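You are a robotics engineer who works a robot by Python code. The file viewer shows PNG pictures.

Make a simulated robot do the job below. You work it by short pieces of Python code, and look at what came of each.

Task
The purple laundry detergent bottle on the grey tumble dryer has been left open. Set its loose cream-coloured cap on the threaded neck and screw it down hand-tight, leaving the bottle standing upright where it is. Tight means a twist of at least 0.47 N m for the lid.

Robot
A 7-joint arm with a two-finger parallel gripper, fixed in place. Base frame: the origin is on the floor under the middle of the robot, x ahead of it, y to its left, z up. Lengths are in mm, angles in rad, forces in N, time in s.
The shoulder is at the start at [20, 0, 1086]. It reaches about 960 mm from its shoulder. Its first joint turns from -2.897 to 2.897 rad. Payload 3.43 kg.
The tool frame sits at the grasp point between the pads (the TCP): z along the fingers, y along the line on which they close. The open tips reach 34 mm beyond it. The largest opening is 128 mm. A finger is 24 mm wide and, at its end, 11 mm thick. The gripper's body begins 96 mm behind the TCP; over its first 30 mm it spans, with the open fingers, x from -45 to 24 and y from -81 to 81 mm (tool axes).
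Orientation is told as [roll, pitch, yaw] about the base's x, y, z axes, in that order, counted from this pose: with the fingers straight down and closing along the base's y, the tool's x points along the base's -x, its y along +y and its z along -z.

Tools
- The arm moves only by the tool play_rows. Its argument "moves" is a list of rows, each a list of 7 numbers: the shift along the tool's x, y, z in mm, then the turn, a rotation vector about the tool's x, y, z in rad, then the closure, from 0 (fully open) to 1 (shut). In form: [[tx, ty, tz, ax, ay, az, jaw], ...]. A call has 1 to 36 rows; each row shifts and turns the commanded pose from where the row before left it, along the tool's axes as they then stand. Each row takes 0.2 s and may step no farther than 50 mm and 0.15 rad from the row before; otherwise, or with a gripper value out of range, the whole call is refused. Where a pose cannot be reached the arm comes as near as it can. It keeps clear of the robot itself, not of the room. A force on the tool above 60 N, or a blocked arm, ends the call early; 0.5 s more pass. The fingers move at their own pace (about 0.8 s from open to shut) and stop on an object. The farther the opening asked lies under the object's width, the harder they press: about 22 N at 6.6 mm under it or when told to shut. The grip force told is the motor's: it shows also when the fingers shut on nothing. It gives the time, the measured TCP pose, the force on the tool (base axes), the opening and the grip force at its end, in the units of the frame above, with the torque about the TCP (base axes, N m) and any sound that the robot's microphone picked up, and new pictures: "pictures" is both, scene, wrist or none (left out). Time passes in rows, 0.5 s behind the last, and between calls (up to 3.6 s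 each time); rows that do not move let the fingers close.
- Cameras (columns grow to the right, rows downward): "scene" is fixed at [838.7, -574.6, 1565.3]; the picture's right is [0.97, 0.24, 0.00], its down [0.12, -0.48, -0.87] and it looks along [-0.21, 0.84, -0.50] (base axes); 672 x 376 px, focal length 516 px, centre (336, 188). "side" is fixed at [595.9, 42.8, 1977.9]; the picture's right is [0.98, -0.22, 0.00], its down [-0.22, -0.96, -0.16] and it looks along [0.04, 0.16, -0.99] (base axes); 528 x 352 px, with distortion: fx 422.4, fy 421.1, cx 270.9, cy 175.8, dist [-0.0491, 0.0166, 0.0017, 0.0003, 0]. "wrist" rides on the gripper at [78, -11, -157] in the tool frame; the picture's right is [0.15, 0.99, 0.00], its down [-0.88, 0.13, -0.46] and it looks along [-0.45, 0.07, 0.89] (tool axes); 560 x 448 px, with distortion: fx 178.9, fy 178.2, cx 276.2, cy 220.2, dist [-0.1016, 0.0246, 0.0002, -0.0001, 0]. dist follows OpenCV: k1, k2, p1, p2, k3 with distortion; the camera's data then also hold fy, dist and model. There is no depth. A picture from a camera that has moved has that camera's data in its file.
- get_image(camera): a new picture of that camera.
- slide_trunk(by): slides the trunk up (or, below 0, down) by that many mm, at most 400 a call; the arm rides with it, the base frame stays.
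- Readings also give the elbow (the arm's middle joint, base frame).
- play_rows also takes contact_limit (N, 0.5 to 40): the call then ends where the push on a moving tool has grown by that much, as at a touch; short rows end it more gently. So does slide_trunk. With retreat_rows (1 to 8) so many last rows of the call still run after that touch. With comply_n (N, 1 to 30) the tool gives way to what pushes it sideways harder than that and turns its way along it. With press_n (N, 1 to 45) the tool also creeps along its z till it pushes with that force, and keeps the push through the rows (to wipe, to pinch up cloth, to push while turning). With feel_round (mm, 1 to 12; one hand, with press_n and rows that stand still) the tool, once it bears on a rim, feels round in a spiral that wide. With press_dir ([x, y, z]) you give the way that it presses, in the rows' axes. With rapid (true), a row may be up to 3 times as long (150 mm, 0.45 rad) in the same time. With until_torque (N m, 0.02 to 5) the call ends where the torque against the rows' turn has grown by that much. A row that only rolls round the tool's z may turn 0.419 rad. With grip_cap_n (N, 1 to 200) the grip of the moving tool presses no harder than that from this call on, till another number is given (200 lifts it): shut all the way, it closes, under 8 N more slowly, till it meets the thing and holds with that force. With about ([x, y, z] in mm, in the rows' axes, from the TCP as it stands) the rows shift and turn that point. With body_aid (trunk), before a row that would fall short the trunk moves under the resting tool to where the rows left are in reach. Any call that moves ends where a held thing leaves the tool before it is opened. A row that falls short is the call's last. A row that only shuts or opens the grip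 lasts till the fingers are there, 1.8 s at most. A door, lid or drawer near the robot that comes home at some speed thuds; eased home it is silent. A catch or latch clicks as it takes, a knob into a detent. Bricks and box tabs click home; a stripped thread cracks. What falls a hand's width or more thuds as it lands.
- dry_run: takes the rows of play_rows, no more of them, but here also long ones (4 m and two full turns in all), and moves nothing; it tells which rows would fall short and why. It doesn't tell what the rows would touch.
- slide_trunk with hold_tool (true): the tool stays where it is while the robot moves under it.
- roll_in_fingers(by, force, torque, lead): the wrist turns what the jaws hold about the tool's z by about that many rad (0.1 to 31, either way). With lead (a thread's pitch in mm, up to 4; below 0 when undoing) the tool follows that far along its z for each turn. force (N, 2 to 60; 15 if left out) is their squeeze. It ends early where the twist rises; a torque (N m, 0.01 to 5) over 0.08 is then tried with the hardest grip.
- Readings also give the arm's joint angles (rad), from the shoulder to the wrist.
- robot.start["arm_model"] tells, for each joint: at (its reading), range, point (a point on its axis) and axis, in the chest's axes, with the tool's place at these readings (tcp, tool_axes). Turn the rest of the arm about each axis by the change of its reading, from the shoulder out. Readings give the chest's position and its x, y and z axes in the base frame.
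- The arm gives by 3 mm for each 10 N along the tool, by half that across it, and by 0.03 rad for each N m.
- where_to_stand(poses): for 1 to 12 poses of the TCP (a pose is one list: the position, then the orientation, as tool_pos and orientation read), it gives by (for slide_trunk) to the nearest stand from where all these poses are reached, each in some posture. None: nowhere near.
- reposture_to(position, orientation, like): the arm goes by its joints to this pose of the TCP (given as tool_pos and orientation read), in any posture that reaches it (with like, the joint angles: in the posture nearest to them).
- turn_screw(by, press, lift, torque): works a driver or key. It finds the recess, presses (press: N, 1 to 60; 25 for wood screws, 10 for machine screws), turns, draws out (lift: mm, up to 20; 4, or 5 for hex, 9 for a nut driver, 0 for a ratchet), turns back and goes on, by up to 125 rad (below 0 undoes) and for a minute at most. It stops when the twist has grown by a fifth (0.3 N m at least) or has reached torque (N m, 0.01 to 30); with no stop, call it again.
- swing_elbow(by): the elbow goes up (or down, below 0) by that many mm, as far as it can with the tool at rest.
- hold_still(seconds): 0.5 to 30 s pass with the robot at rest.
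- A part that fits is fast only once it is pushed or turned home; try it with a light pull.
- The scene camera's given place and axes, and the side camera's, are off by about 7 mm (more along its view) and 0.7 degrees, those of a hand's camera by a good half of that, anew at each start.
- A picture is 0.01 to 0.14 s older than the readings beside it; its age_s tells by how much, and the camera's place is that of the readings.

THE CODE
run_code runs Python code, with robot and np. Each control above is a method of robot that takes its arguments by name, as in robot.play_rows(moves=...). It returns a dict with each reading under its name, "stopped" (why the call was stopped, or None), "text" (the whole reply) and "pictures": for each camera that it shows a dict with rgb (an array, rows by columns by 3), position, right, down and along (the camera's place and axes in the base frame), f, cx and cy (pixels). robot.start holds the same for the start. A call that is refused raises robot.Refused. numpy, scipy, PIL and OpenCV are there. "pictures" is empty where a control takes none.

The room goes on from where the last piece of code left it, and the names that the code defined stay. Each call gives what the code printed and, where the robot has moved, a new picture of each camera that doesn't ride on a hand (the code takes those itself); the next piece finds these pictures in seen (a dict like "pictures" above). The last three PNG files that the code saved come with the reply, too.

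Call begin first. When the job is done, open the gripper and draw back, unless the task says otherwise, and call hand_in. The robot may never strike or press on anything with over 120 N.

Request:
begin()

```text
The code runs in /workdir/runs/start0.
time_s: 0.0
tool_pos: [369.8, 263.5, 1317.7]
orientation: [0.001, 0.001, 0.001]
ft_force: [-0.6, 0.5, -1.3]
torque: [-0.01, -0.01, -0.02]
gripper_width: 128.1
finger_force: 0.0
joint angles: [-0.658, 0.22, -0.017, 1.049, 0.003, 1.871, 0.641]
elbow: [109.1, 72.2, 1434.5]
trunk travel left (down, up): [-150.0, 174.0]
chest position: [-0.2, -0.4, 1085.8]
chest axes: [[1.0, 0.0, 0.0], [0.0, 1.0, 0.0], [0.0, 0.0, 1.0]]
at 0 s; pictures: scene, side
```

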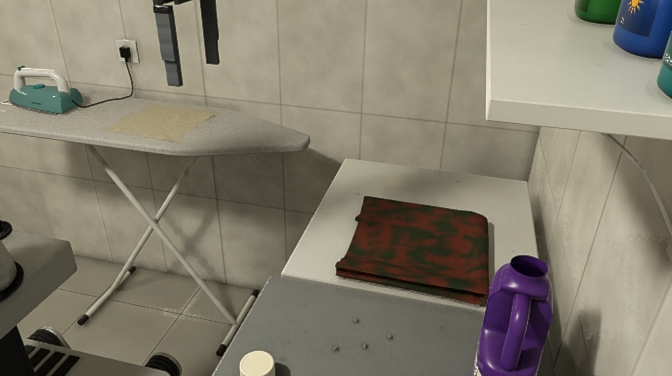

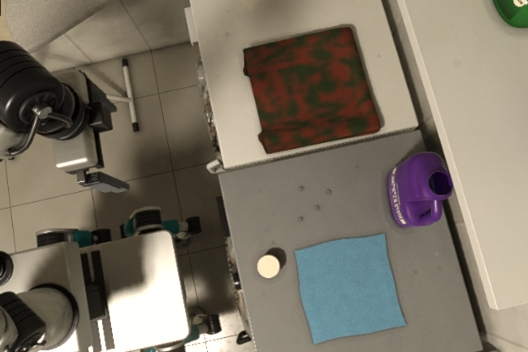

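```python
import numpy as np, cv2
from PIL import Image
s=robot.start
for k,v in s.items():
    if k!='pictures': print(k,':',v)
for k,p in s['pictures'].items():
    print(k,{a:b for a,b in p.items() if a!='rgb'})
def save(name,rgb,crop=None,scale=1):
    im=Image.fromarray(np.asarray(rgb).astype('uint8'))
    if crop: im=im.crop(crop)
    if scale!=1: im=im.resize((int(im.width*scale),int(im.height*scale)),Image.BICUBIC)
    im.save(name)
save('a.png',s['pictures']['scene']['rgb'],scale=2)
save('b.png',s['pictures']['side']['rgb'],scale=2.5)
w=robot.get_image(camera='wrist')
print(w['text'])
save('c.png',w['pictures']['wrist']['rgb'],scale=2)
print({a:b for a,b in w['pictures']['wrist'].items() if a!='rgb'})
```

```text
stopped : None
text : time_s: 0.0
tool_pos: [369.8, 263.5, 1317.7]
orientation: [0.001, 0.001, 0.001]
ft_force: [-0.6, 0.5, -1.3]
torque: [-0.01, -0.01, -0.02]
gripper_width: 128.1
finger_force: 0.0
joint angles: [-0.658, 0.22, -0.017, 1.049, 0.003, 1.871, 0.641]
elbow: [109.1, 72.2, 1434.5]
trunk travel left (down, up): [-150.0, 174.0]
chest position: [-0.2, -0.4, 1085.8]
chest axes: [[1.0, 0.0, 0.0], [0.0, 1.0, 0.0], [0.0, 0.0, 1.0]]
time_s : 0.0
tool_pos : [369.8, 263.5, 1317.7]
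orientation : [0.001, 0.001, 0.001]
ft_force : [-0.6, 0.5, -1.3]
torque : [-0.01, -0.01, -0.02]
gripper_width : 128.1
finger_force : 0.0
joint angles : [-0.658, 0.22, -0.017, 1.049, 0.003, 1.871, 0.641]
elbow : [109.1, 72.2, 1434.5]
trunk travel left (down, up) : [-150.0, 174.0]
chest position : [-0.2, -0.4, 1085.8]
chest axes : [[1.0, 0.0, 0.0], [0.0, 1.0, 0.0], [0.0, 0.0, 1.0]]
arm_model : {'at': [-0.65747, 0.22061, -0.0178, 1.04929, 0.00401, 1.87169, 0.64123], 'range': [[-2.86234, 2.86234], [-1.46608, 2.05949], [-2.56563, 2.56563], [0.03491, 2.56563], [-2.86234, 2.86234], [-2.00713, 2.00713], [-3.00197, 3.00197]], 'point': [[20.0, 0.0, -150.0], [20.0, 0.0, 0.0], [38.7, 14.4, 105.4], [110.5, 69.1, 343.4], [187.6, 126.8, 411.0], [369.8, 262.8, 481.5], [369.8, 262.8, 411.5]], 'axis': [[0.0, 0.0, -1.0], [-0.6111, 0.7916, 0.0], [0.1732, 0.1337, 0.9758], [-0.5972, 0.8021, -0.0039], [0.7654, 0.5713, 0.2964], [-0.5981, 0.8014, 0.0], [0.0, 0.0, -1.0]], 'slides': [False, False, False, False, False, False, False], 'tcp': [369.8, 262.8, 230.5], 'tool_axes': [[-1.0, 0.0, 0.0], [0.0, 1.0, 0.0], [0.0, 0.0, -1.0]]}
scene {'position': array([ 838.7, -574.6, 1565.3]), 'right': array([0.9709, 0.2396, 0.    ]), 'down': array([ 0.1196, -0.4847, -0.8665]), 'along': array([-0.2076,  0.8413, -0.4992]), 'f': 516.5, 'cx': 336.0, 'cy': 188.0, 'age_s': 0.093}
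wrist {'position': array([ 292.8,  250.1, 1473.9]), 'right': array([-1.462e-01,  9.892e-01, -5.000e-04]), 'down': array([0.8809, 0.1305, 0.4549]), 'along': array([ 0.4501,  0.066 , -0.8905]), 'f': 178.9, 'cx': 276.2, 'cy': 220.2, 'fy': 178.2, 'dist': array([-1.016e-01,  2.460e-02,  2.000e-04, -1.000e-04,  0.000e+00]), 'model': 'radial', 'age_s': 0.033}
side {'position': array([ 595.9,   42.8, 1977.9]), 'right': array([ 0.9759, -0.2184,  0.    ]), 'down': array([-0.2155, -0.9628, -0.163 ]), 'along': array([ 0.0356,  0.159 , -0.9866]), 'f': 422.4, 'cx': 270.9, 'cy': 175.8, 'fy': 421.1, 'dist': array([-0.0491,  0.0166,  0.0017,  0.0003,  0.    ]), 'model': 'radial', 'age_s': 0.097}
taken
{'position': array([ 292.8,  250.1, 1473.9]), 'right': array([-1.462e-01,  9.892e-01, -5.000e-04]), 'down': array([0.8809, 0.1305, 0.4549]), 'along': array([ 0.4501,  0.066 , -0.8905]), 'f': 178.9, 'cx': 276.2, 'cy': 220.2, 'fy': 178.2, 'dist': array([-1.016e-01,  2.460e-02,  2.000e-04, -1.000e-04,  0.000e+00]), 'model': 'radial', 'age_s': 0.033}
at 0 s; pictures: a.png, b.png, c.png
```

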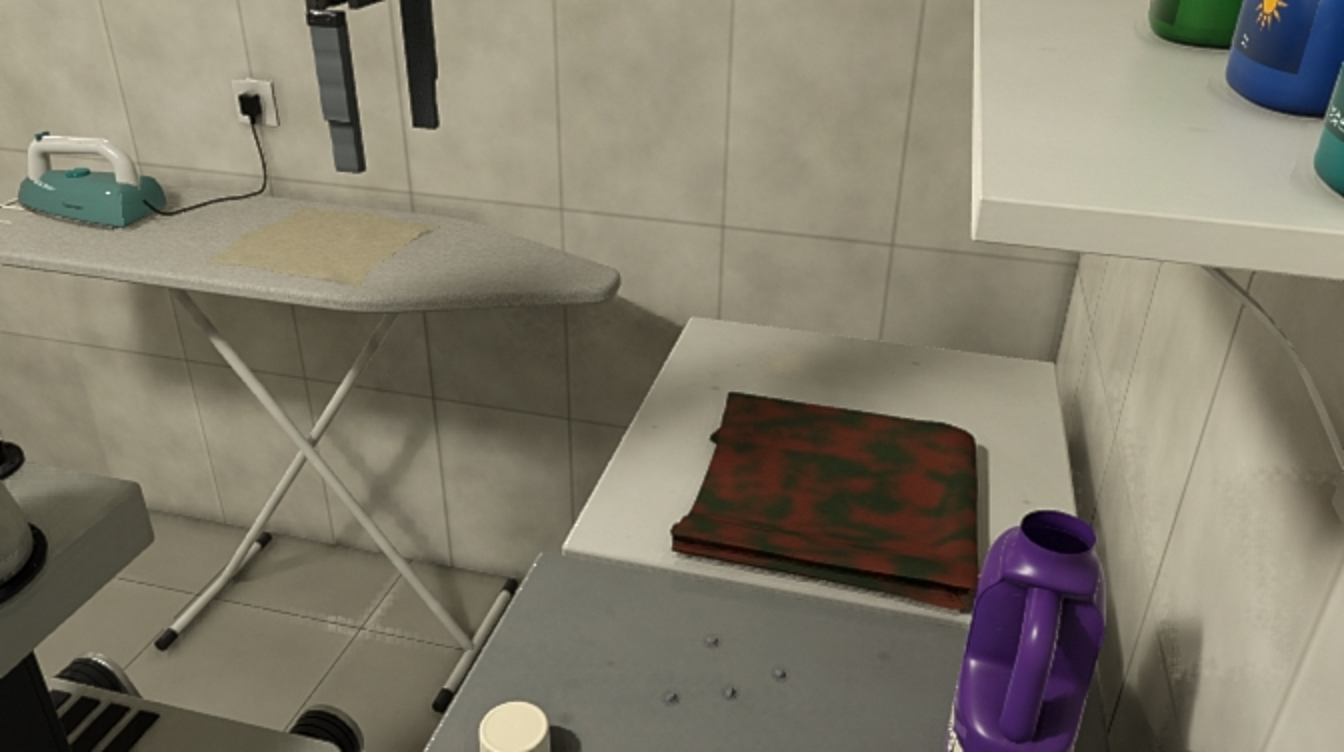

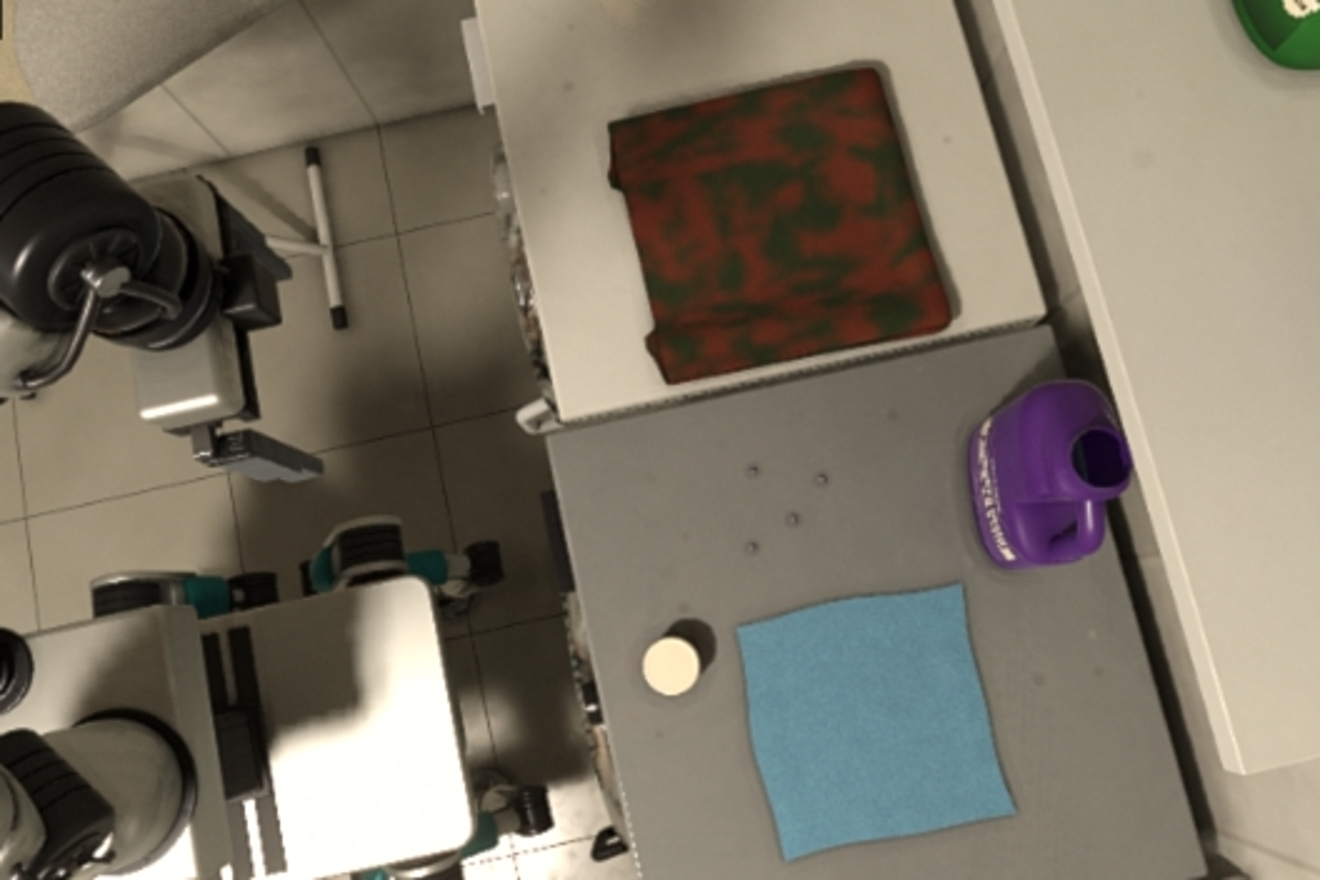

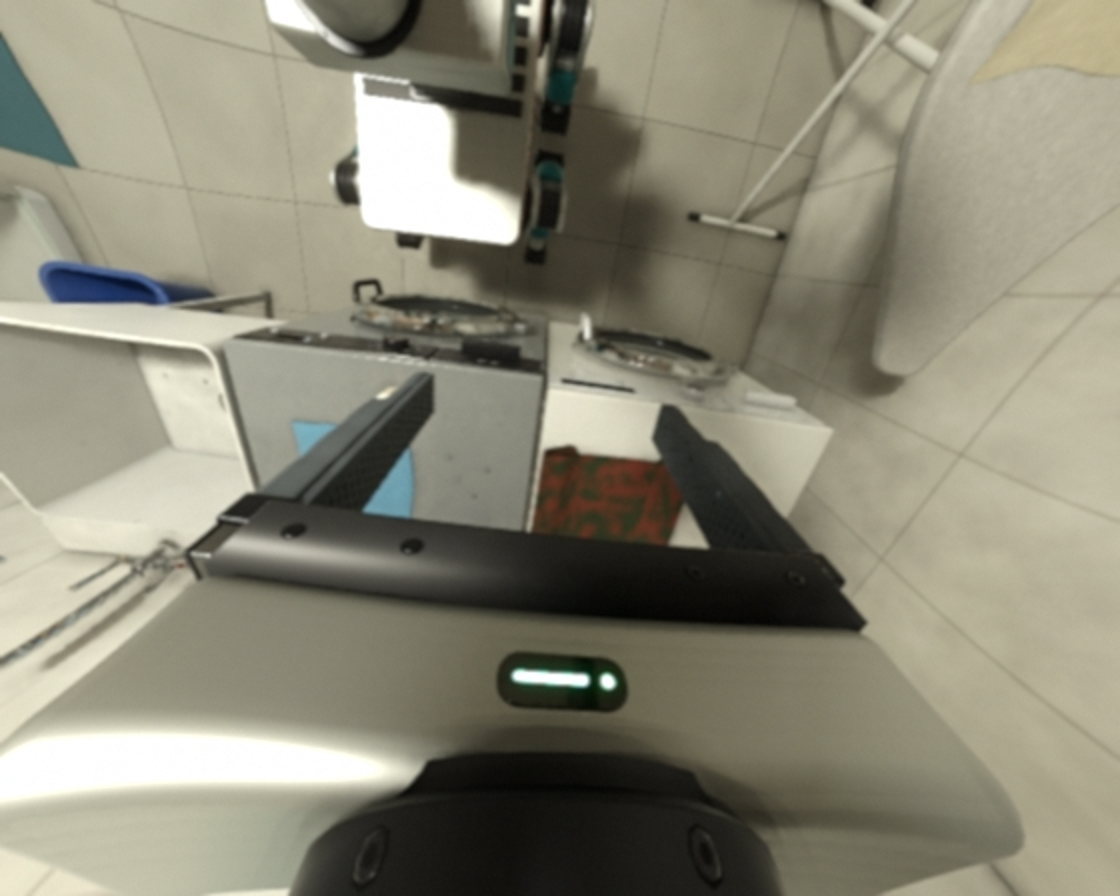

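```python
from scipy.spatial.transform import Rotation as Rot
def Kd(p):
    K=np.array([[p['f'],0,p['cx']],[0,p.get('fy',p['f']),p['cy']],[0,0,1.]])
    d=np.array(p.get('dist',np.zeros(5)),float)
    return K,d
def camR(p):
    R=np.array([p['right'],p['down'],p['along']],float).T
    u,_,vt=np.linalg.svd(R); return u@vt
def ray(p,uv):
    K,d=Kd(p)
    n=cv2.undistortPointsIter(np.array([[uv]],float),K,d,None,None,(3,100,1e-9))[0,0]
    v=camR(p)@np.array([n[0],n[1],1.]); return np.array(p['position'],float),v/np.linalg.norm(v)
def proj(p,X):
    K,d=Kd(p); X=np.atleast_2d(np.array(X,float))
    Xc=(X-np.array(p['position']))@camR(p)
    return cv2.projectPoints(Xc.reshape(-1,1,3),np.zeros(3),np.zeros(3),K,d)[0].reshape(-1,2)
def tri(*obs):
    A=np.zeros((3,3));b=np.zeros(3);rs=[ray(p,uv) for p,uv in obs]
    for o,v in rs:
        M=np.eye(3)-np.outer(v,v);A+=M;b+=M@o
    X=np.linalg.solve(A,b)
    return X.round(1),[round(float(np.linalg.norm(np.cross(X-o,v))),1) for o,v in rs]
def onz(p,uv,z):
    o,v=ray(p,uv); return (o+v*(z-o[2])/v[2]).round(1)
sc0=s['pictures']['scene'];sd0=s['pictures']['side']
print('neck',tri((sc0,(529,265.5)),(sd0,(440.5,183))))
print('cap',tri((sc0,(257,361)),(sd0,(268.5,266.5))))
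for a,b in [((356,320),(301.5,188)),((390,337),(329,192)),((365,346),(317.5,207.5)),((336,348.5),(301,219))]:
    print('drop',tri((sc0,a),(sd0,b)))
print('dryer corner',tri((sc0,(270,276)),(sd0,(218.5,173.5))))
print('shelf corner?',tri((sc0,(490,99)),(sd0,(497,309))))
save('a.png',sc0['rgb'],(440,230,600,376),6)
save('b.png',sd0['rgb'],(370,130,490,250),8)
save('c.png',sd0['rgb'],(230,230,310,300),10)
```

```text
neck (array([ 977.7,   91.5, 1079.3]), [5.2, 5.2])
cap (array([570.7, -11.5, 877.1]), [8.2, 8.2])
drop (array([703.8, 173.9, 826.9]), [8.7, 8.7])
drop (array([775.6, 147.1, 824.9]), [8.2, 8.2])
drop (array([734.1, 112. , 826.5]), [8.7, 8.7])
drop (array([683. ,  91.1, 828.5]), [8.5, 8.5])
dryer corner (array([489.4, 263.8, 823.4]), [8.4, 8.4])
shelf corner? (array([ 869.3, -106. , 1401.6]), [2.0, 2.0])
at 0 s; pictures: a.png, b.png, c.png
```

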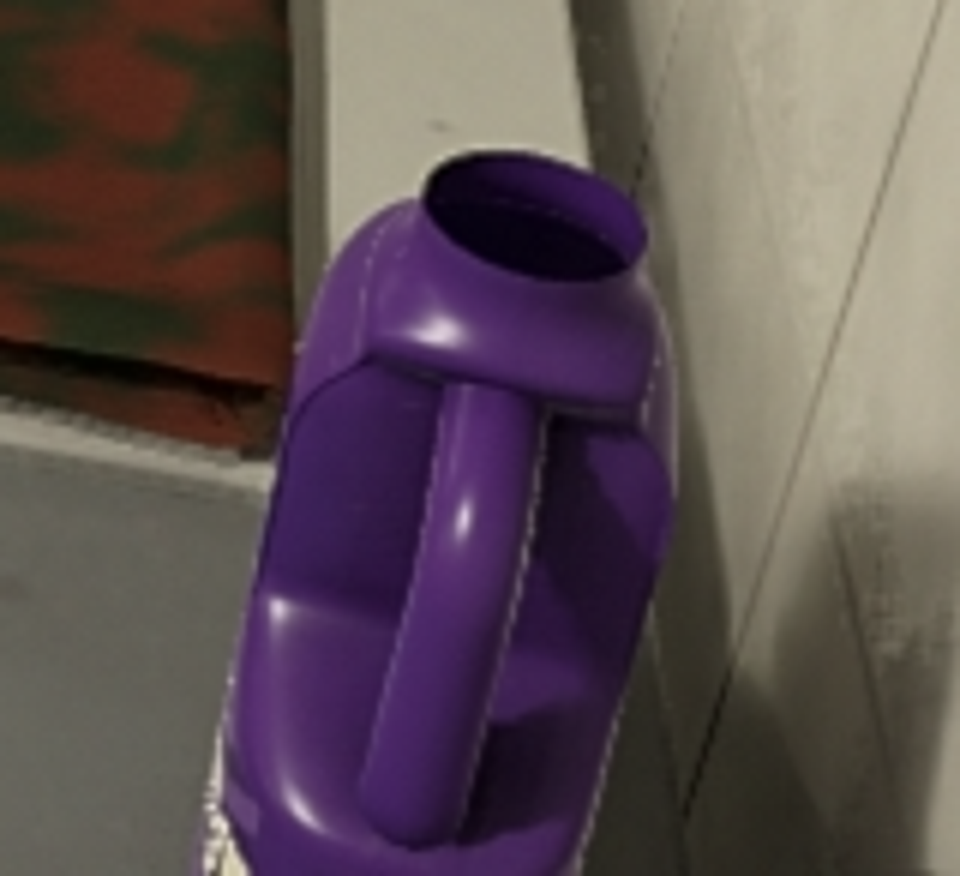

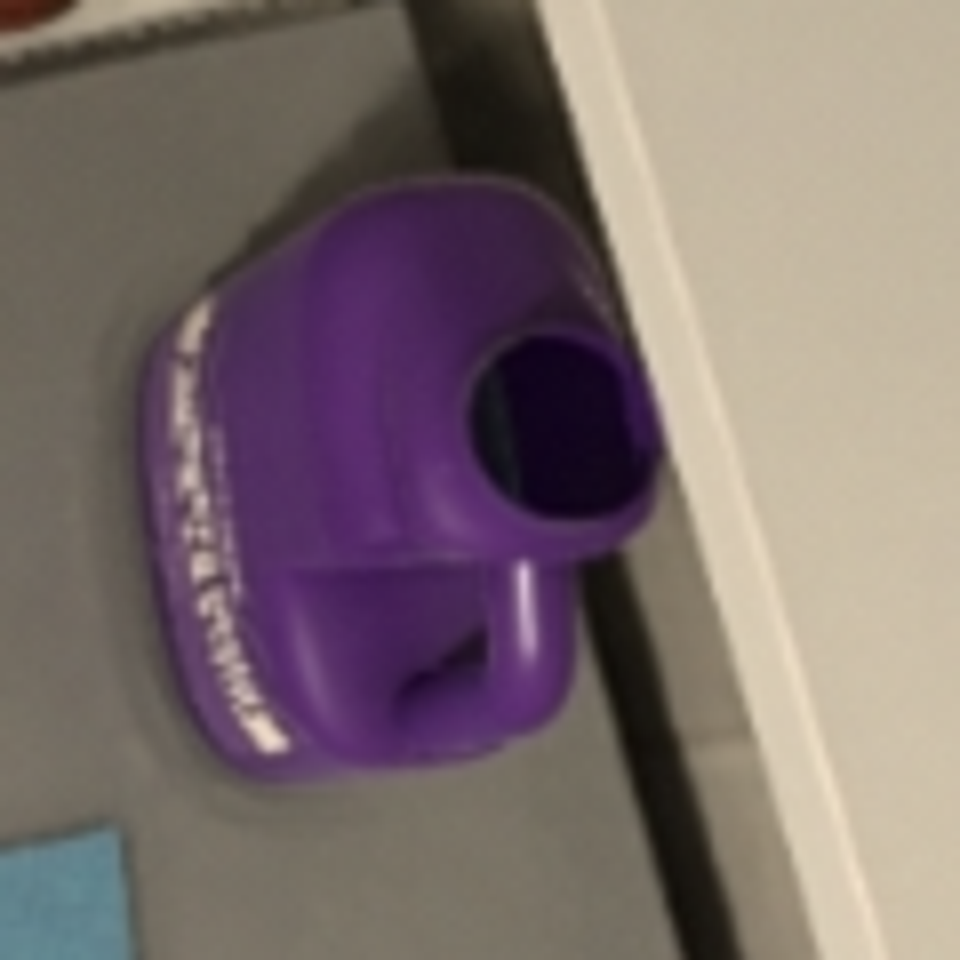

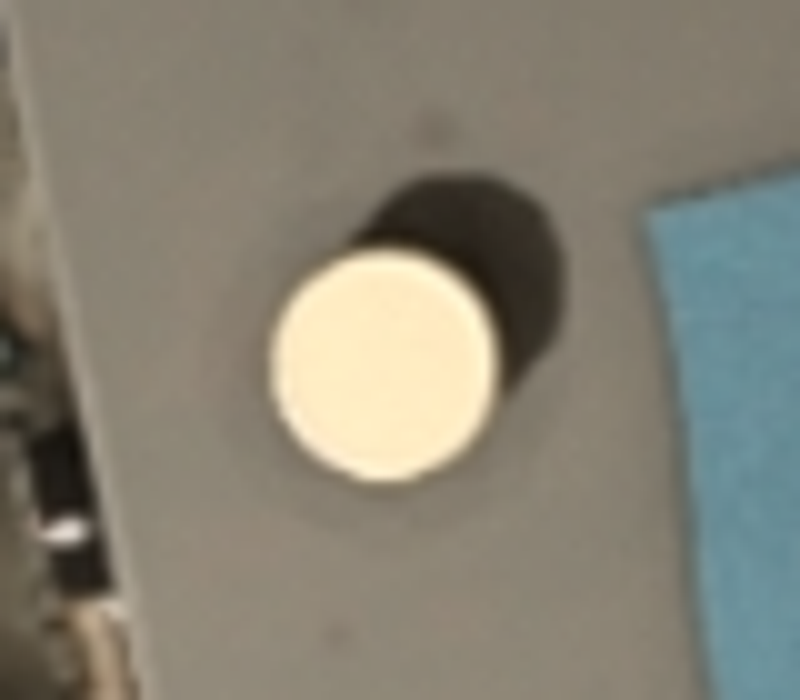

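```python
R0=np.array([[-1,0,0],[0,1,0],[0,0,-1.]])
def R_of(o): return Rot.from_euler('xyz',o).as_matrix()@R0
def o_of(R): return Rot.from_matrix(R@R0.T).as_euler('xyz')
for pitch in [0,-0.5,-0.8,-1.1,-1.3,-1.56]:
    for x in [978,950,920,880,840,800,760,720,680]:
        try:
            r=robot.where_to_stand(poses=[[x,91,1100,0,pitch,0.09]])
            t=r['text']
        except robot.Refused as e: t='REF '+str(e)
        print(pitch,x,t.replace('\n',' | ')[:160])
```

```text
0 978 by: None
0 950 by: None
0 920 by: None
0 880 by: None
0 840 by: None
0 800 by: None
0 760 by: None
0 720 by: None
0 680 by: None
-0.5 978 by: None
-0.5 950 by: None
-0.5 920 by: None
-0.5 880 by: None
-0.5 840 by: None
-0.5 800 by: None
-0.5 760 by: 100.0
-0.5 720 by: 100.0
-0.5 680 by: 100.0
-0.8 978 by: None
-0.8 950 by: None
-0.8 920 by: None
-0.8 880 by: None
-0.8 840 by: 100.0
-0.8 800 by: 100.0
-0.8 760 by: 100.0
-0.8 720 by: 0.0
-0.8 680 by: 0.0
-1.1 978 by: None
-1.1 950 by: None
-1.1 920 by: None
-1.1 880 by: 100.0
-1.1 840 by: 100.0
-1.1 800 by: 0.0
-1.1 760 by: 0.0
-1.1 720 by: 0.0
-1.1 680 by: 0.0
-1.3 978 by: None
-1.3 950 by: None
-1.3 920 by: 0.0
-1.3 880 by: 0.0
-1.3 840 by: 0.0
-1.3 800 by: 0.0
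-1.3 760 by: 0.0
-1.3 720 by: 0.0
-1.3 680 by: 0.0
-1.56 978 by: None
-1.56 950 by: None
-1.56 920 by: 0.0
-1.56 880 by: 0.0
-1.56 840 by: 0.0
-1.56 800 by: 0.0
-1.56 760 by: 0.0
-1.56 720 by: 0.0
-1.56 680 by: 0.0
at 0 s; pictures: scene, side
```

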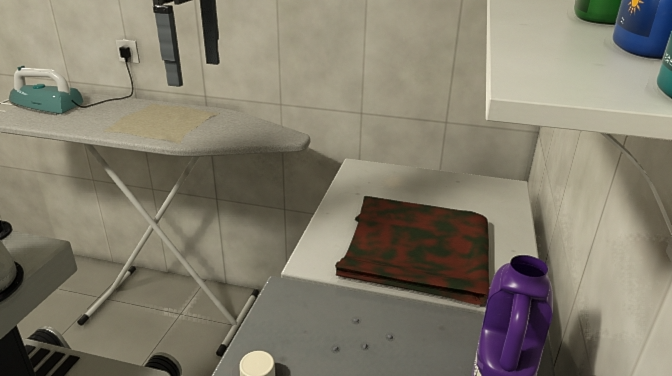

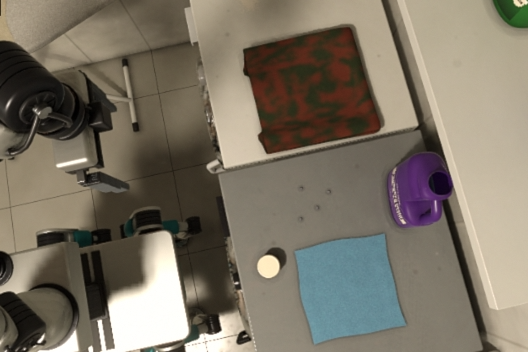

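```python
am=s['arm_model']
AT=np.array(am['at']);PT=np.array(am['point']);AX=np.array(am['axis']);RNG=np.array(am['range'])
AX=AX/np.linalg.norm(AX,axis=1)[:,None]
def fk(q,chest=np.array([-0.2,-0.4,1085.8]),full=False):
    R=np.eye(3);t=np.zeros(3);pts=[]
    for i in range(7):
        pts.append(R@PT[i]+t+chest)
        Ri=Rot.from_rotvec(AX[i]*(q[i]-AT[i])).as_matrix()
        t=t+R@(PT[i]-Ri@PT[i]);R=R@Ri
    p=R@np.array(am['tcp'])+t+chest
    Rt=R@np.array(am['tool_axes']).T
    return (p,Rt,np.array(pts)) if full else (p,Rt)
for q4 in [0.035,0.1,0.2,0.3,0.4,0.5,0.6,0.8]:
    q=AT.copy();q[3]=q4
    p,Rt,pts=fk(q,full=True);print(q4,np.linalg.norm(pts[5]-pts[1]).round(1))
state={'p':np.array(s['tool_pos']),'R':R_of(s['orientation'])}
def rows_to(p0,Ra,p1,Rb,jaw,step=40,astep=0.12,n=None):
    p0=np.array(p0,float);p1=np.array(p1,float)
    rv=Rot.from_matrix(Ra.T@Rb).as_rotvec()
    if n is None: n=int(max(1,np.ceil(np.linalg.norm(p1-p0)/step),np.ceil(np.linalg.norm(rv)/astep)))
    rows=[];R=Ra.copy()
    for i in range(n):
        rows.append([*(R.T@((p1-p0)/n)),*(rv/n),jaw]);R=R@Rot.from_rotvec(rv/n).as_matrix()
    return [[float(a) for a in r] for r in rows]
for x in [930,950,960,970,980]:
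    Rb=R_of([0,-1.5,0.09])
    rows=rows_to(state['p'],state['R'],[800,80,1100],Rb,0,n=12)+rows_to([800,80,1100],Rb,[x,91,1100],Rb,0,n=8)
    print(x,robot.dry_run(moves=rows)['text'])
```

```text
0.035 711.2
0.1 712.8
0.2 713.7
0.3 712.8
0.4 710.2
0.5 705.8
0.6 699.6
0.8 682.0
930 every row is in reach
950 every row is in reach
960 every row is in reach
970 every row is in reach
980 every row is in reach
at 0 s; pictures: scene, side
```

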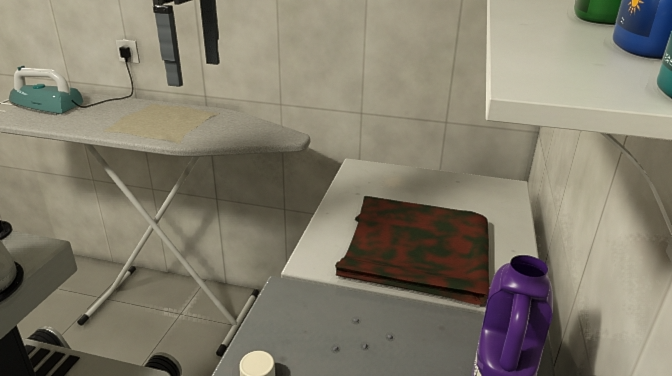

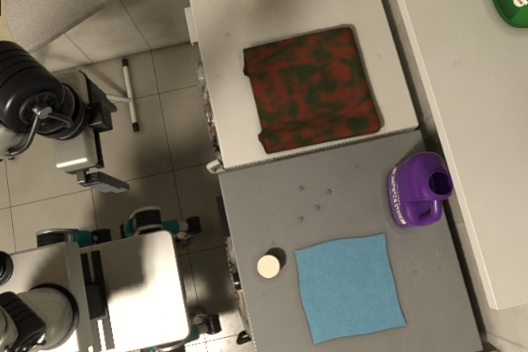

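```python
last={}
def upd(r):
    last.clear();last.update(r)
    return r
def brief(r):
    ks=['time_s','stopped','tool_pos','orientation','ft_force','torque','gripper_width','finger_force']
    print(r['text'].replace('\n',' | '))
def play(rows,show=True,**kw):
    # keeps the commanded pose in state (as long as the call isn't cut short)
    r=upd(robot.play_rows(moves=rows,**kw))
    for w in rows:
        state['p']=state['p']+state['R']@np.array(w[:3]);state['R']=state['R']@Rot.from_rotvec(w[3:6]).as_matrix()
    if r['stopped'] or any(k in kw for k in ('press_n','comply_n')):
        state['p']=np.array(r['tool_pos'],float);state['R']=R_of(r['orientation'])
    if show: brief(r)
    return r
def go(p,R=None,jaw=None,step=35,astep=0.1,n=None,show=True,**kw):
    if R is None: R=state['R']
    if jaw is None: jaw=state.get('jaw',0)
    state['jaw']=jaw
    return play(rows_to(state['p'],state['R'],p,R,jaw,step,astep,n),show=show,**kw)
def wpic(name=None,scale=2,crop=None):
    p=robot.get_image(camera='wrist')['pictures']['wrist']
    if name: save(name,p['rgb'],crop,scale)
    return p
go([560,-10,1200],R_of([0,0,0]))
go([560,-10,1000])
W1=wpic('a.png')
print(list(last.keys()))
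```

```text
time_s: 2.8 | tool_pos: [559.0, -10.6, 1198.0] | orientation: [0.003, 0.002, 0.001] | ft_force: [0.2, 0.5, -0.2] | torque: [0.01, 0.02, 0.0] | gripper_width: 128.1 | finger_force: 0.1 | joint angles: [-0.105, 0.468, -0.211, 1.054, 0.096, 1.63, -0.08] | elbow: [214.3, 12.6, 1389.9] | joints allow a turn about the tool's z of: [3.316, -3.142] | trunk travel left (down, up): [-150.0, 174.0] | chest position: [-0.3, -0.3, 1085.8] | chest axes: [[1.0, 0.0, 0.0001], [0.0, 1.0, -0.0001], [-0.0001, 0.0001, 1.0]]
time_s: 4.4 | tool_pos: [560.0, -10.4, 997.4] | orientation: [0.001, 0.001, 0.001] | ft_force: [-0.8, -0.3, 0.9] | torque: [0.0, -0.01, -0.01] | gripper_width: 128.1 | finger_force: 0.1 | joint angles: [-0.11, 0.539, -0.185, 1.517, 0.106, 1.096, -0.098] | elbow: [236.0, 15.1, 1376.8] | joints allow a turn about the tool's z of: [3.665, -3.665] | trunk travel left (down, up): [-150.0, 174.0] | chest position: [-0.3, -0.4, 1085.8] | chest axes: [[1.0, 0.0, 0.0001], [0.0, 1.0, 0.0], [-0.0001, 0.0, 1.0]]
['stopped', 'text', 'time_s', 'tool_pos', 'orientation', 'ft_force', 'torque', 'gripper_width', 'finger_force', 'joint angles', 'elbow', "joints allow a turn about the tool's z of", 'trunk travel left (down, up)', 'chest position', 'chest axes', 'pictures']
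at 4 s; pictures: scene, side, a.png
```

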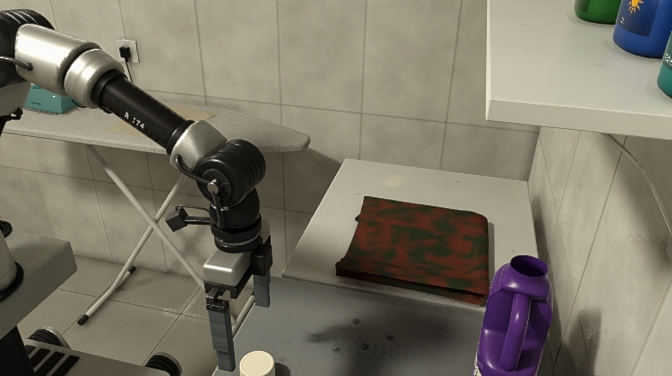

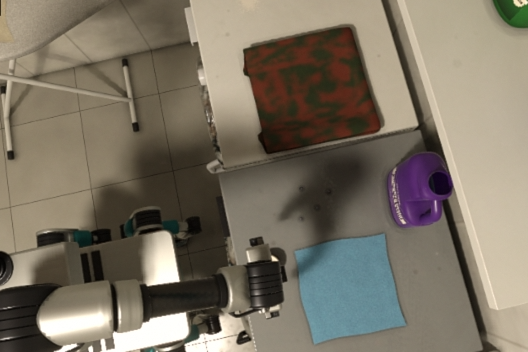

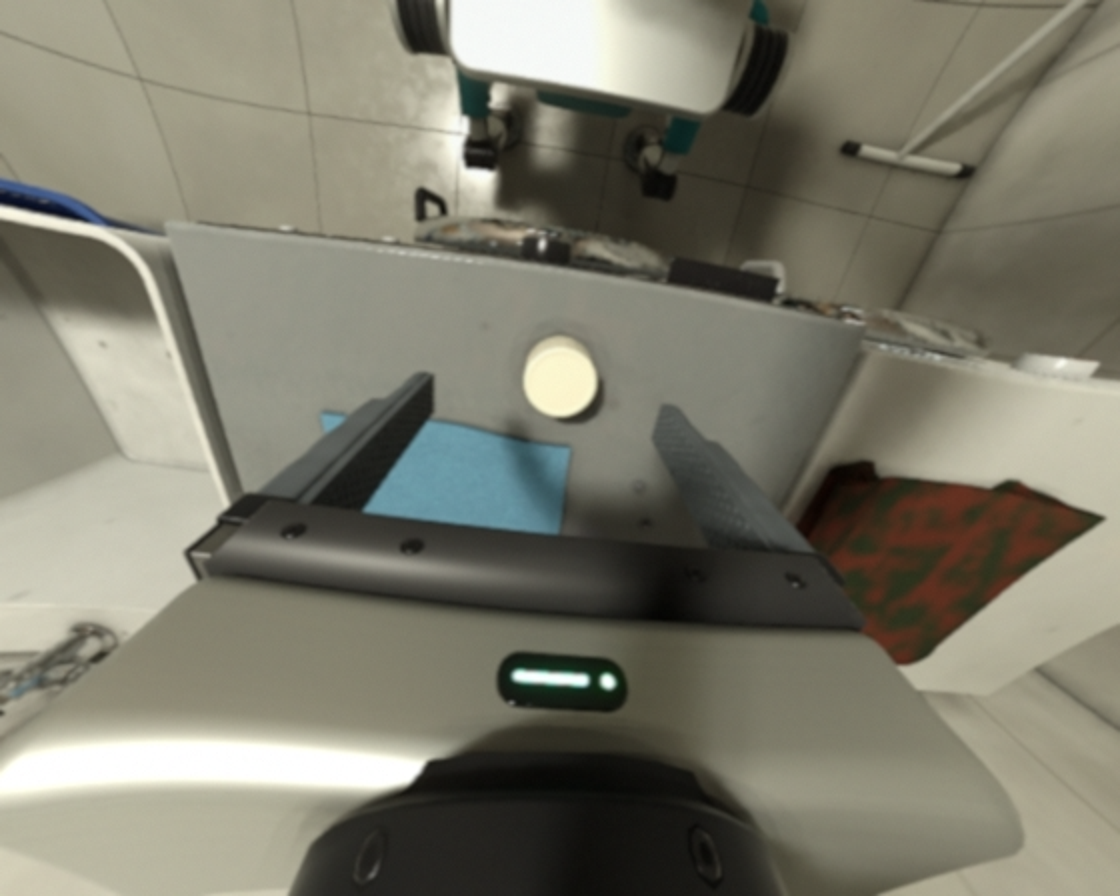

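```python
views=[dict(w=W1,sc=seen['scene'],sd=seen['side'],p=np.array(last['tool_pos']),R=R_of(last['orientation']),g=last['gripper_width'])]
def snap():
    w=robot.get_image(camera='wrist')['pictures']['wrist']
    sc=robot.get_image(camera='scene')['pictures']['scene']
    sd=robot.get_image(camera='side')['pictures']['side']
    v=dict(w=w,sc=sc,sd=sd,p=np.array(last['tool_pos']),R=R_of(last['orientation']),g=last['gripper_width'])
    views.append(v);return v
go([670,-10,970],R_of([0,0,0]));v=snap();save('a.png',v['w']['rgb'],scale=2)
go([600,110,960],R_of([0,0,0]));v=snap();save('b.png',v['w']['rgb'],scale=2)
go([600,110,1000]);go([600,-120,1000]);go([600,-120,960]);v=snap();save('c.png',v['w']['rgb'],scale=2)
```

```text
time_s: 5.7 | tool_pos: [669.9, -13.3, 970.1] | orientation: [0.0, 0.004, -0.001] | ft_force: [-0.2, 0.1, -0.9] | torque: [-0.02, -0.01, 0.0] | gripper_width: 128.1 | finger_force: 0.1 | joint angles: [-0.054, 0.909, -0.162, 0.939, 0.133, 1.306, -0.082] | elbow: [325.2, 12.1, 1280.9] | joints allow a turn about the tool's z of: [3.316, -3.142] | trunk travel left (down, up): [-150.0, 174.0] | chest position: [-0.3, -0.4, 1085.8] | chest axes: [[1.0, 0.0, 0.0001], [0.0, 1.0, 0.0], [-0.0001, 0.0, 1.0]]
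time_s: 7.1 | tool_pos: [602.2, 107.2, 960.5] | orientation: [0.0, -0.001, 0.001] | ft_force: [-0.4, -1.2, -0.3] | torque: [-0.03, 0.0, -0.03] | gripper_width: 128.1 | finger_force: 0.0 | joint angles: [-0.298, 0.719, -0.183, 1.323, 0.133, 1.11, 0.099] | elbow: [276.0, 71.0, 1332.6] | joints allow a turn about the tool's z of: [3.316, -3.665] | trunk travel left (down, up): [-150.0, 174.0] | chest position: [-0.1, -0.9, 1087.5] | chest axes: [[1.0, 0.0, 0.0], [0.0, 1.0, 0.0], [0.0, 0.0, 1.0]]
time_s: 7.9 | tool_pos: [601.3, 107.6, 999.8] | orientation: [0.002, 0.001, 0.001] | ft_force: [-0.3, -0.2, -0.2] | torque: [-0.03, 0.01, -0.01] | gripper_width: 128.1 | finger_force: 0.0 | joint angles: [-0.295, 0.679, -0.185, 1.272, 0.124, 1.201, 0.105] | elbow: [266.4, 66.1, 1343.4] | joints allow a turn about the tool's z of: [3.316, -3.491] | trunk travel left (down, up): [-150.0, 174.0] | chest position: [0.0, -0.9, 1087.5] | chest axes: [[1.0, 0.0, -0.0001], [0.0, 1.0, 0.0], [0.0001, 0.0, 1.0]]
time_s: 9.8 | tool_pos: [598.2, -122.3, 1001.1] | orientation: [0.003, 0.001, 0.001] | ft_force: [-0.6, 0.2, 0.5] | torque: [-0.03, 0.0, -0.01] | gripper_width: 128.1 | finger_force: 0.1 | joint angles: [0.086, 0.681, -0.208, 1.271, 0.143, 1.206, -0.298] | elbow: [270.3, -27.2, 1343.2] | joints allow a turn about the tool's z of: [3.665, -2.967] | trunk travel left (down, up): [-150.0, 174.0] | chest position: [-0.1, -0.8, 1087.5] | chest axes: [[1.0, 0.0001, 0.0], [-0.0001, 1.0, 0.0], [0.0, 0.0, 1.0]]
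time_s: 10.6 | tool_pos: [600.4, -122.5, 961.0] | orientation: [0.0, 0.002, -0.001] | ft_force: [-0.2, -0.3, 0.4] | torque: [0.0, -0.03, -0.01] | gripper_width: 128.1 | finger_force: 0.0 | joint angles: [0.086, 0.723, -0.199, 1.316, 0.147, 1.117, -0.3] | elbow: [283.9, -32.8, 1333.4] | joints allow a turn about the tool's z of: [3.665, -3.316] | trunk travel left (down, up): [-150.0, 174.0] | chest position: [-0.1, -0.9, 1087.5] | chest axes: [[1.0, 0.0, 0.0], [0.0, 1.0, 0.0], [0.0, 0.0, 1.0]]
at 11 s; pictures: scene, side, a.png, b.png, c.png
```

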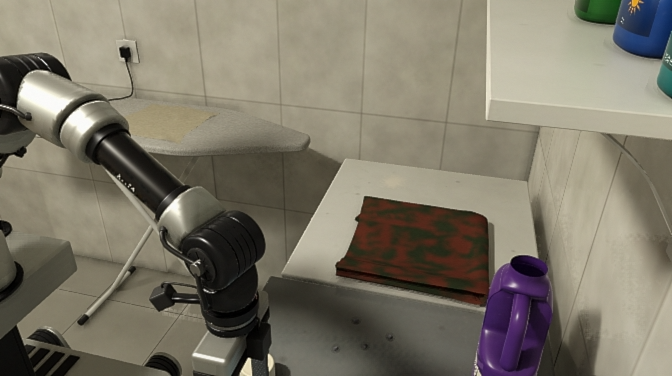

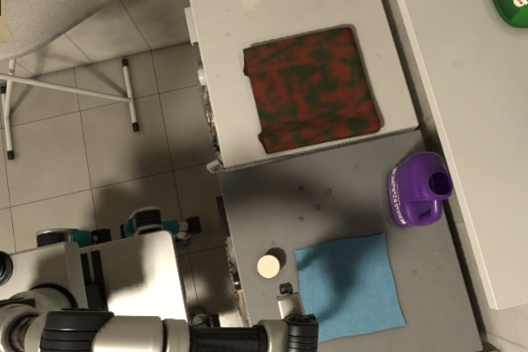

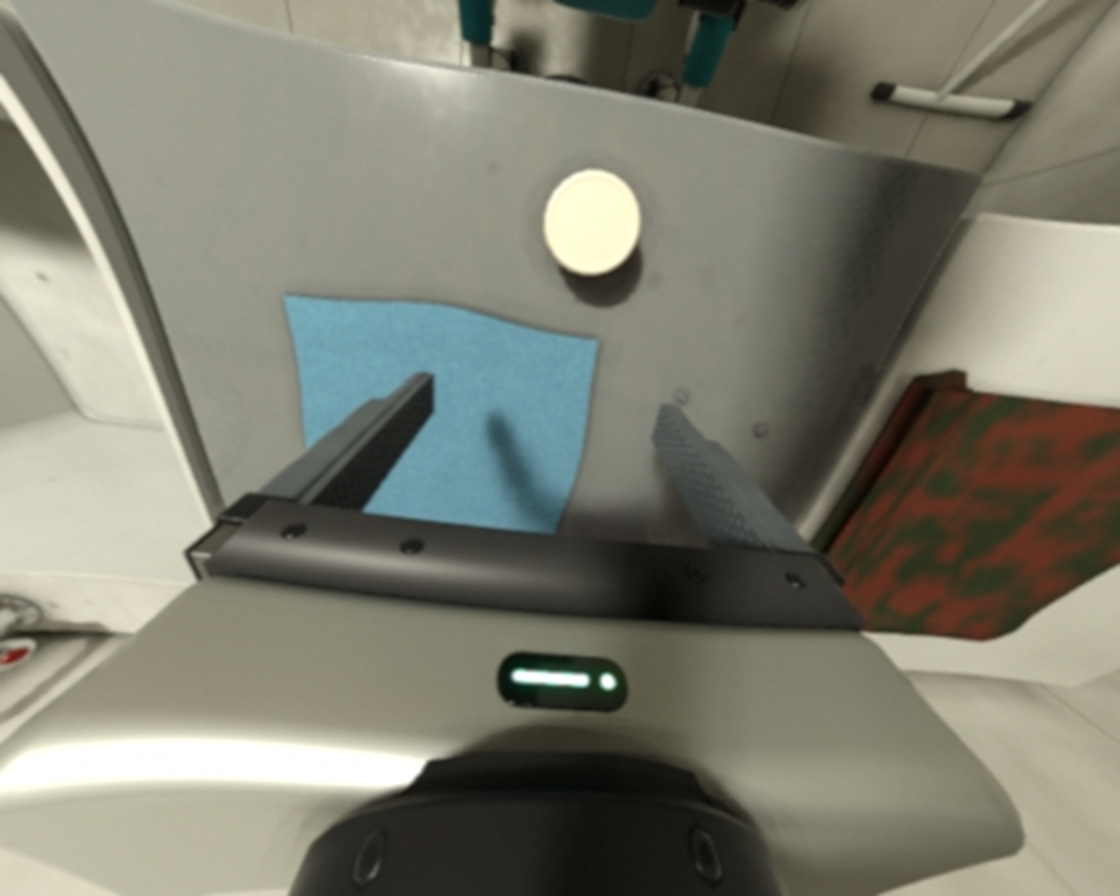

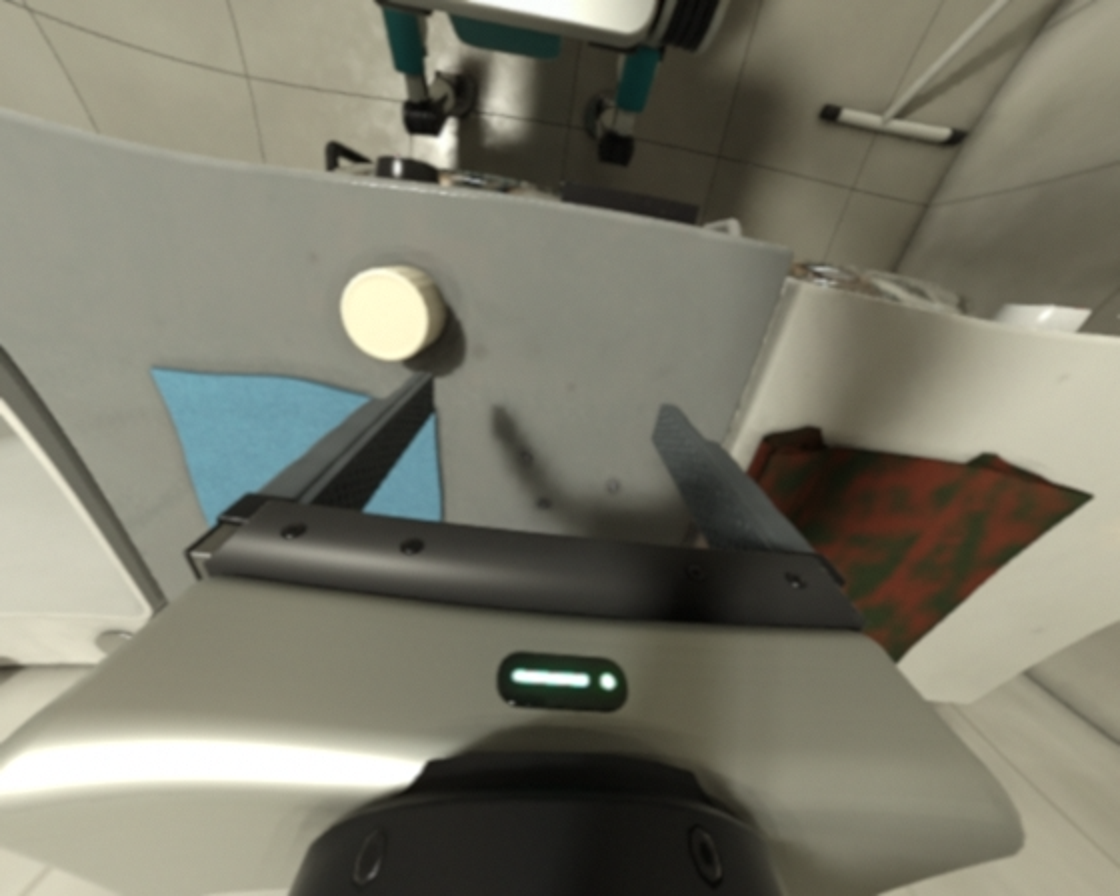

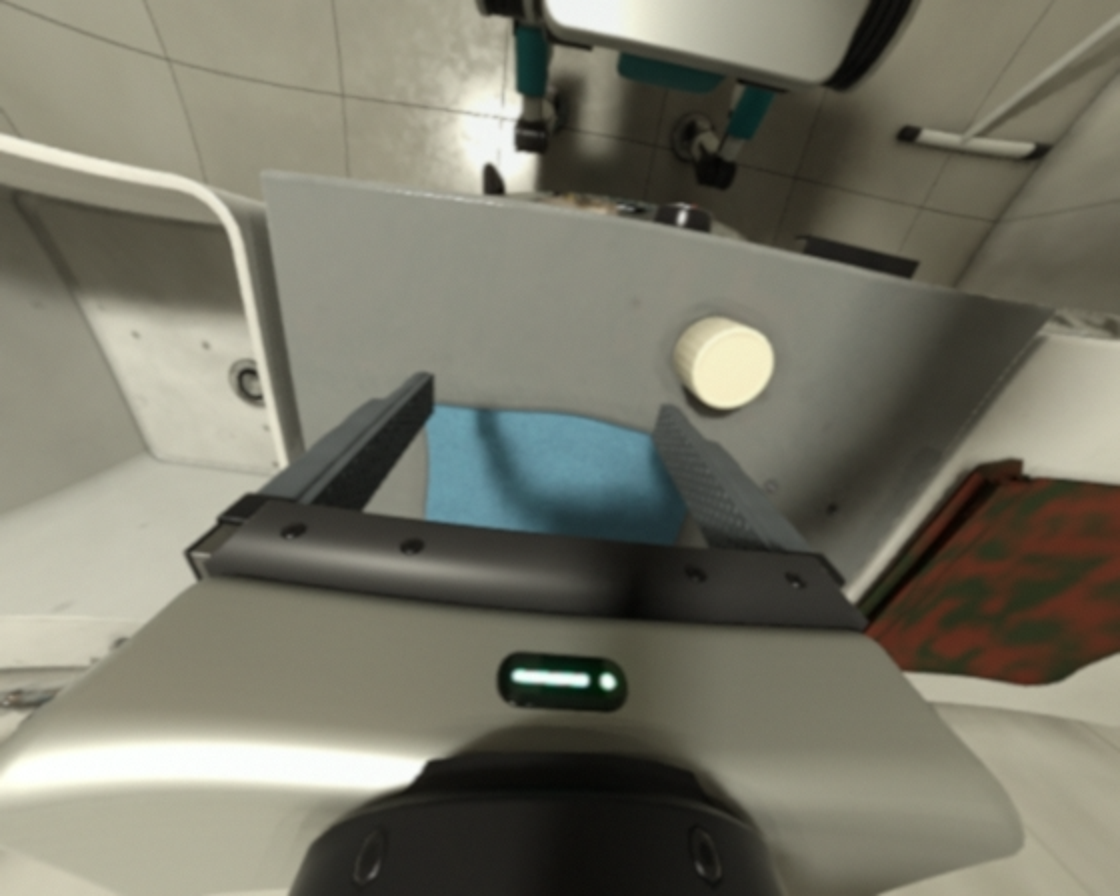

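```python
Ws=[v['w'] for v in views]
h=lambda a,b:((a+0.5)/2-0.5,(b+0.5)/2-0.5)
print('cap',tri((Ws[0],h(560,381)),(Ws[1],h(592,222)),(Ws[2],h(385,316)),(Ws[3],h(732,367))))
print('cloth c1',tri((Ws[0],h(321,413)),(Ws[1],h(284,295)),(Ws[2],h(151,368))),tri((Ws[0],h(321,413)),(sd0,(314,343.5))))
print('cloth c2',tri((Ws[0],h(571,447)),(Ws[1],h(599,340)),(sd0,(294.5,250.5))))
print('drop',tri((Ws[0],h(638,487)),(Ws[1],h(682,395)),(Ws[2],h(526,455)),(Ws[3],h(771,486))))
print('drop',tri((Ws[1],h(760,430)),(Ws[2],h(613,486)),(Ws[3],h(832,509))))
print('spot',tri((Ws[0],h(485,326)),(Ws[1],h(494,167)),(Ws[2],h(313,257)),(Ws[3],h(634,302))))
print('corner R',tri((Ws[0],h(166,222)),(Ws[3],h(262,171))))
print('corner L',tri((Ws[0],h(866,323)),(Ws[1],h(983,176)),(Ws[2],h(795,250))))
mont=[]
for w,c in zip(Ws,[(280,189),(296,111),(196,157),(362,181)]):
    mont.append(cv2.resize(w['rgb'][c[1]-35:c[1]+35,c[0]-35:c[0]+35],None,fx=8,fy=8,interpolation=cv2.INTER_CUBIC))
save('a.png',np.vstack([np.hstack(mont[:2]),np.hstack(mont[2:])]))
```

```text
cap (array([566.6,  -4.7, 886.3]), [1.0, 0.3, 2.8, 1.6])
cloth c1 (array([ 637.9, -219.8,  855.4]), [1.2, 0.5, 1.7]) (array([ 647.7, -229.5,  837. ]), [2.9, 2.9])
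cloth c2 (array([649.2,  19.2, 832.5]), [1.3, 5.7, 6.3])
drop (array([674.5,  94.7, 851.7]), [1.3, 0.9, 2.2, 1.9])
drop (array([695.1, 176.4, 848.9]), [0.4, 3.3, 2.9])
spot (array([539.2, -71.5, 849.6]), [0.5, 0.8, 2.1, 1.4])
corner R (array([ 489.2, -323.6,  856.2]), [0.4, 0.4])
corner L (array([482.6, 273.4, 830.1]), [2.0, 1.5, 2.2])
at 11 s; pictures: a.png
```

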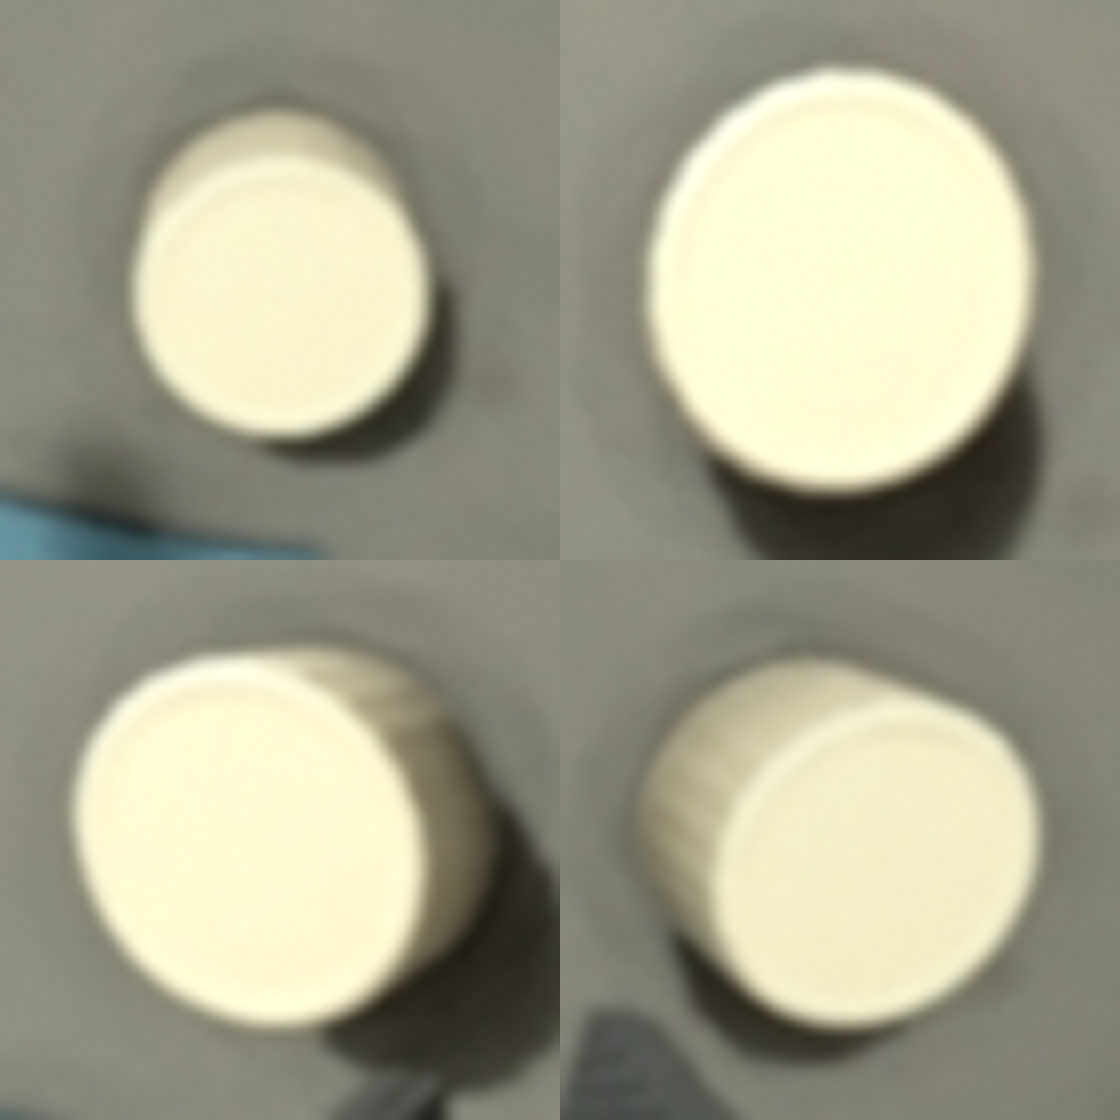

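```python
go([580,-120,910],jaw=1)
play([[0,0,0,0,0,0,1]]*3)
v=snap();save('a.png',v['w']['rgb'],scale=2)
r=go([580,-120,855],n=28,contact_limit=3)
print(last['tool_pos'],last['stopped'])
go(state['p']+[0,0,40])
```

```text
time_s: 11.6 | tool_pos: [580.5, -123.1, 910.8] | orientation: [0.0, 0.002, -0.001] | ft_force: [-0.7, 0.4, 0.2] | torque: [-0.04, 0.0, 0.01] | gripper_width: 0.2 | finger_force: 16.3 | joint angles: [0.07, 0.738, -0.222, 1.454, 0.18, 0.97, -0.337] | elbow: [289.7, -25.9, 1328.7] | joints allow a turn about the tool's z of: [3.84, -3.316] | trunk travel left (down, up): [-150.0, 174.0] | chest position: [0.0, -0.9, 1087.7] | chest axes: [[1.0, 0.0, -0.0001], [0.0, 1.0, 0.0], [0.0001, 0.0, 1.0]]
time_s: 12.2 | tool_pos: [580.1, -123.0, 911.1] | orientation: [0.0, 0.0, -0.001] | ft_force: [-0.5, 0.3, 0.4] | mean force: [0.42, -0.39, 0.19] | torque: [-0.01, -0.01, 0.0] | gripper_width: 0.2 | finger_force: 16.5 | joint angles: [0.07, 0.737, -0.222, 1.456, 0.18, 0.969, -0.337] | elbow: [289.7, -25.9, 1328.7] | joints allow a turn about the tool's z of: [3.84, -3.316] | trunk travel left (down, up): [-150.0, 174.0] | chest position: [-0.1, -0.9, 1087.7] | chest axes: [[1.0, 0.0, 0.0], [0.0, 1.0, 0.0], [0.0, 0.0, 1.0]]
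time_s: 15.8 | tool_pos: [580.4, -122.4, 883.2] | orientation: [0.0, 0.0, -0.001] | ft_force: [0.3, 0.7, 0.6] | torque: [-0.02, -0.02, 0.0] | gripper_width: 0.2 | finger_force: 16.2 | joint angles: [0.077, 0.777, -0.211, 1.466, 0.187, 0.92, -0.342] | elbow: [293.7, -30.0, 1317.4] | joints allow a turn about the tool's z of: [3.84, -3.316] | trunk travel left (down, up): [-151.0, 173.0] | chest position: [-0.1, -0.9, 1087.6] | chest axes: [[1.0, 0.0, 0.0], [0.0, 1.0, 0.0], [0.0, 0.0, 1.0]] | stopped in row 15: the force on the tool changed by as much as was asked; the commanded pose now lies on the row's line, as far along as the tool got
[580.4, -122.4, 883.2] stopped in row 15: the force on the tool changed by as much as was asked; the commanded pose now lies on the row's line, as far along as the tool got
time_s: 16.7 | tool_pos: [579.4, -122.7, 925.2] | orientation: [0.001, 0.0, 0.0] | ft_force: [0.7, -0.2, 0.1] | torque: [-0.02, 0.0, 0.03] | gripper_width: 0.2 | finger_force: 16.5 | joint angles: [0.07, 0.716, -0.22, 1.447, 0.171, 0.998, -0.33] | elbow: [282.7, -24.9, 1335.9] | joints allow a turn about the tool's z of: [3.84, -3.316] | trunk travel left (down, up): [-151.0, 173.0] | chest position: [-0.1, -0.9, 1087.6] | chest axes: [[1.0, 0.0, 0.0], [0.0, 1.0, 0.0], [0.0, 0.0, 1.0]]
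at 17 s; pictures: scene, side, a.png
```

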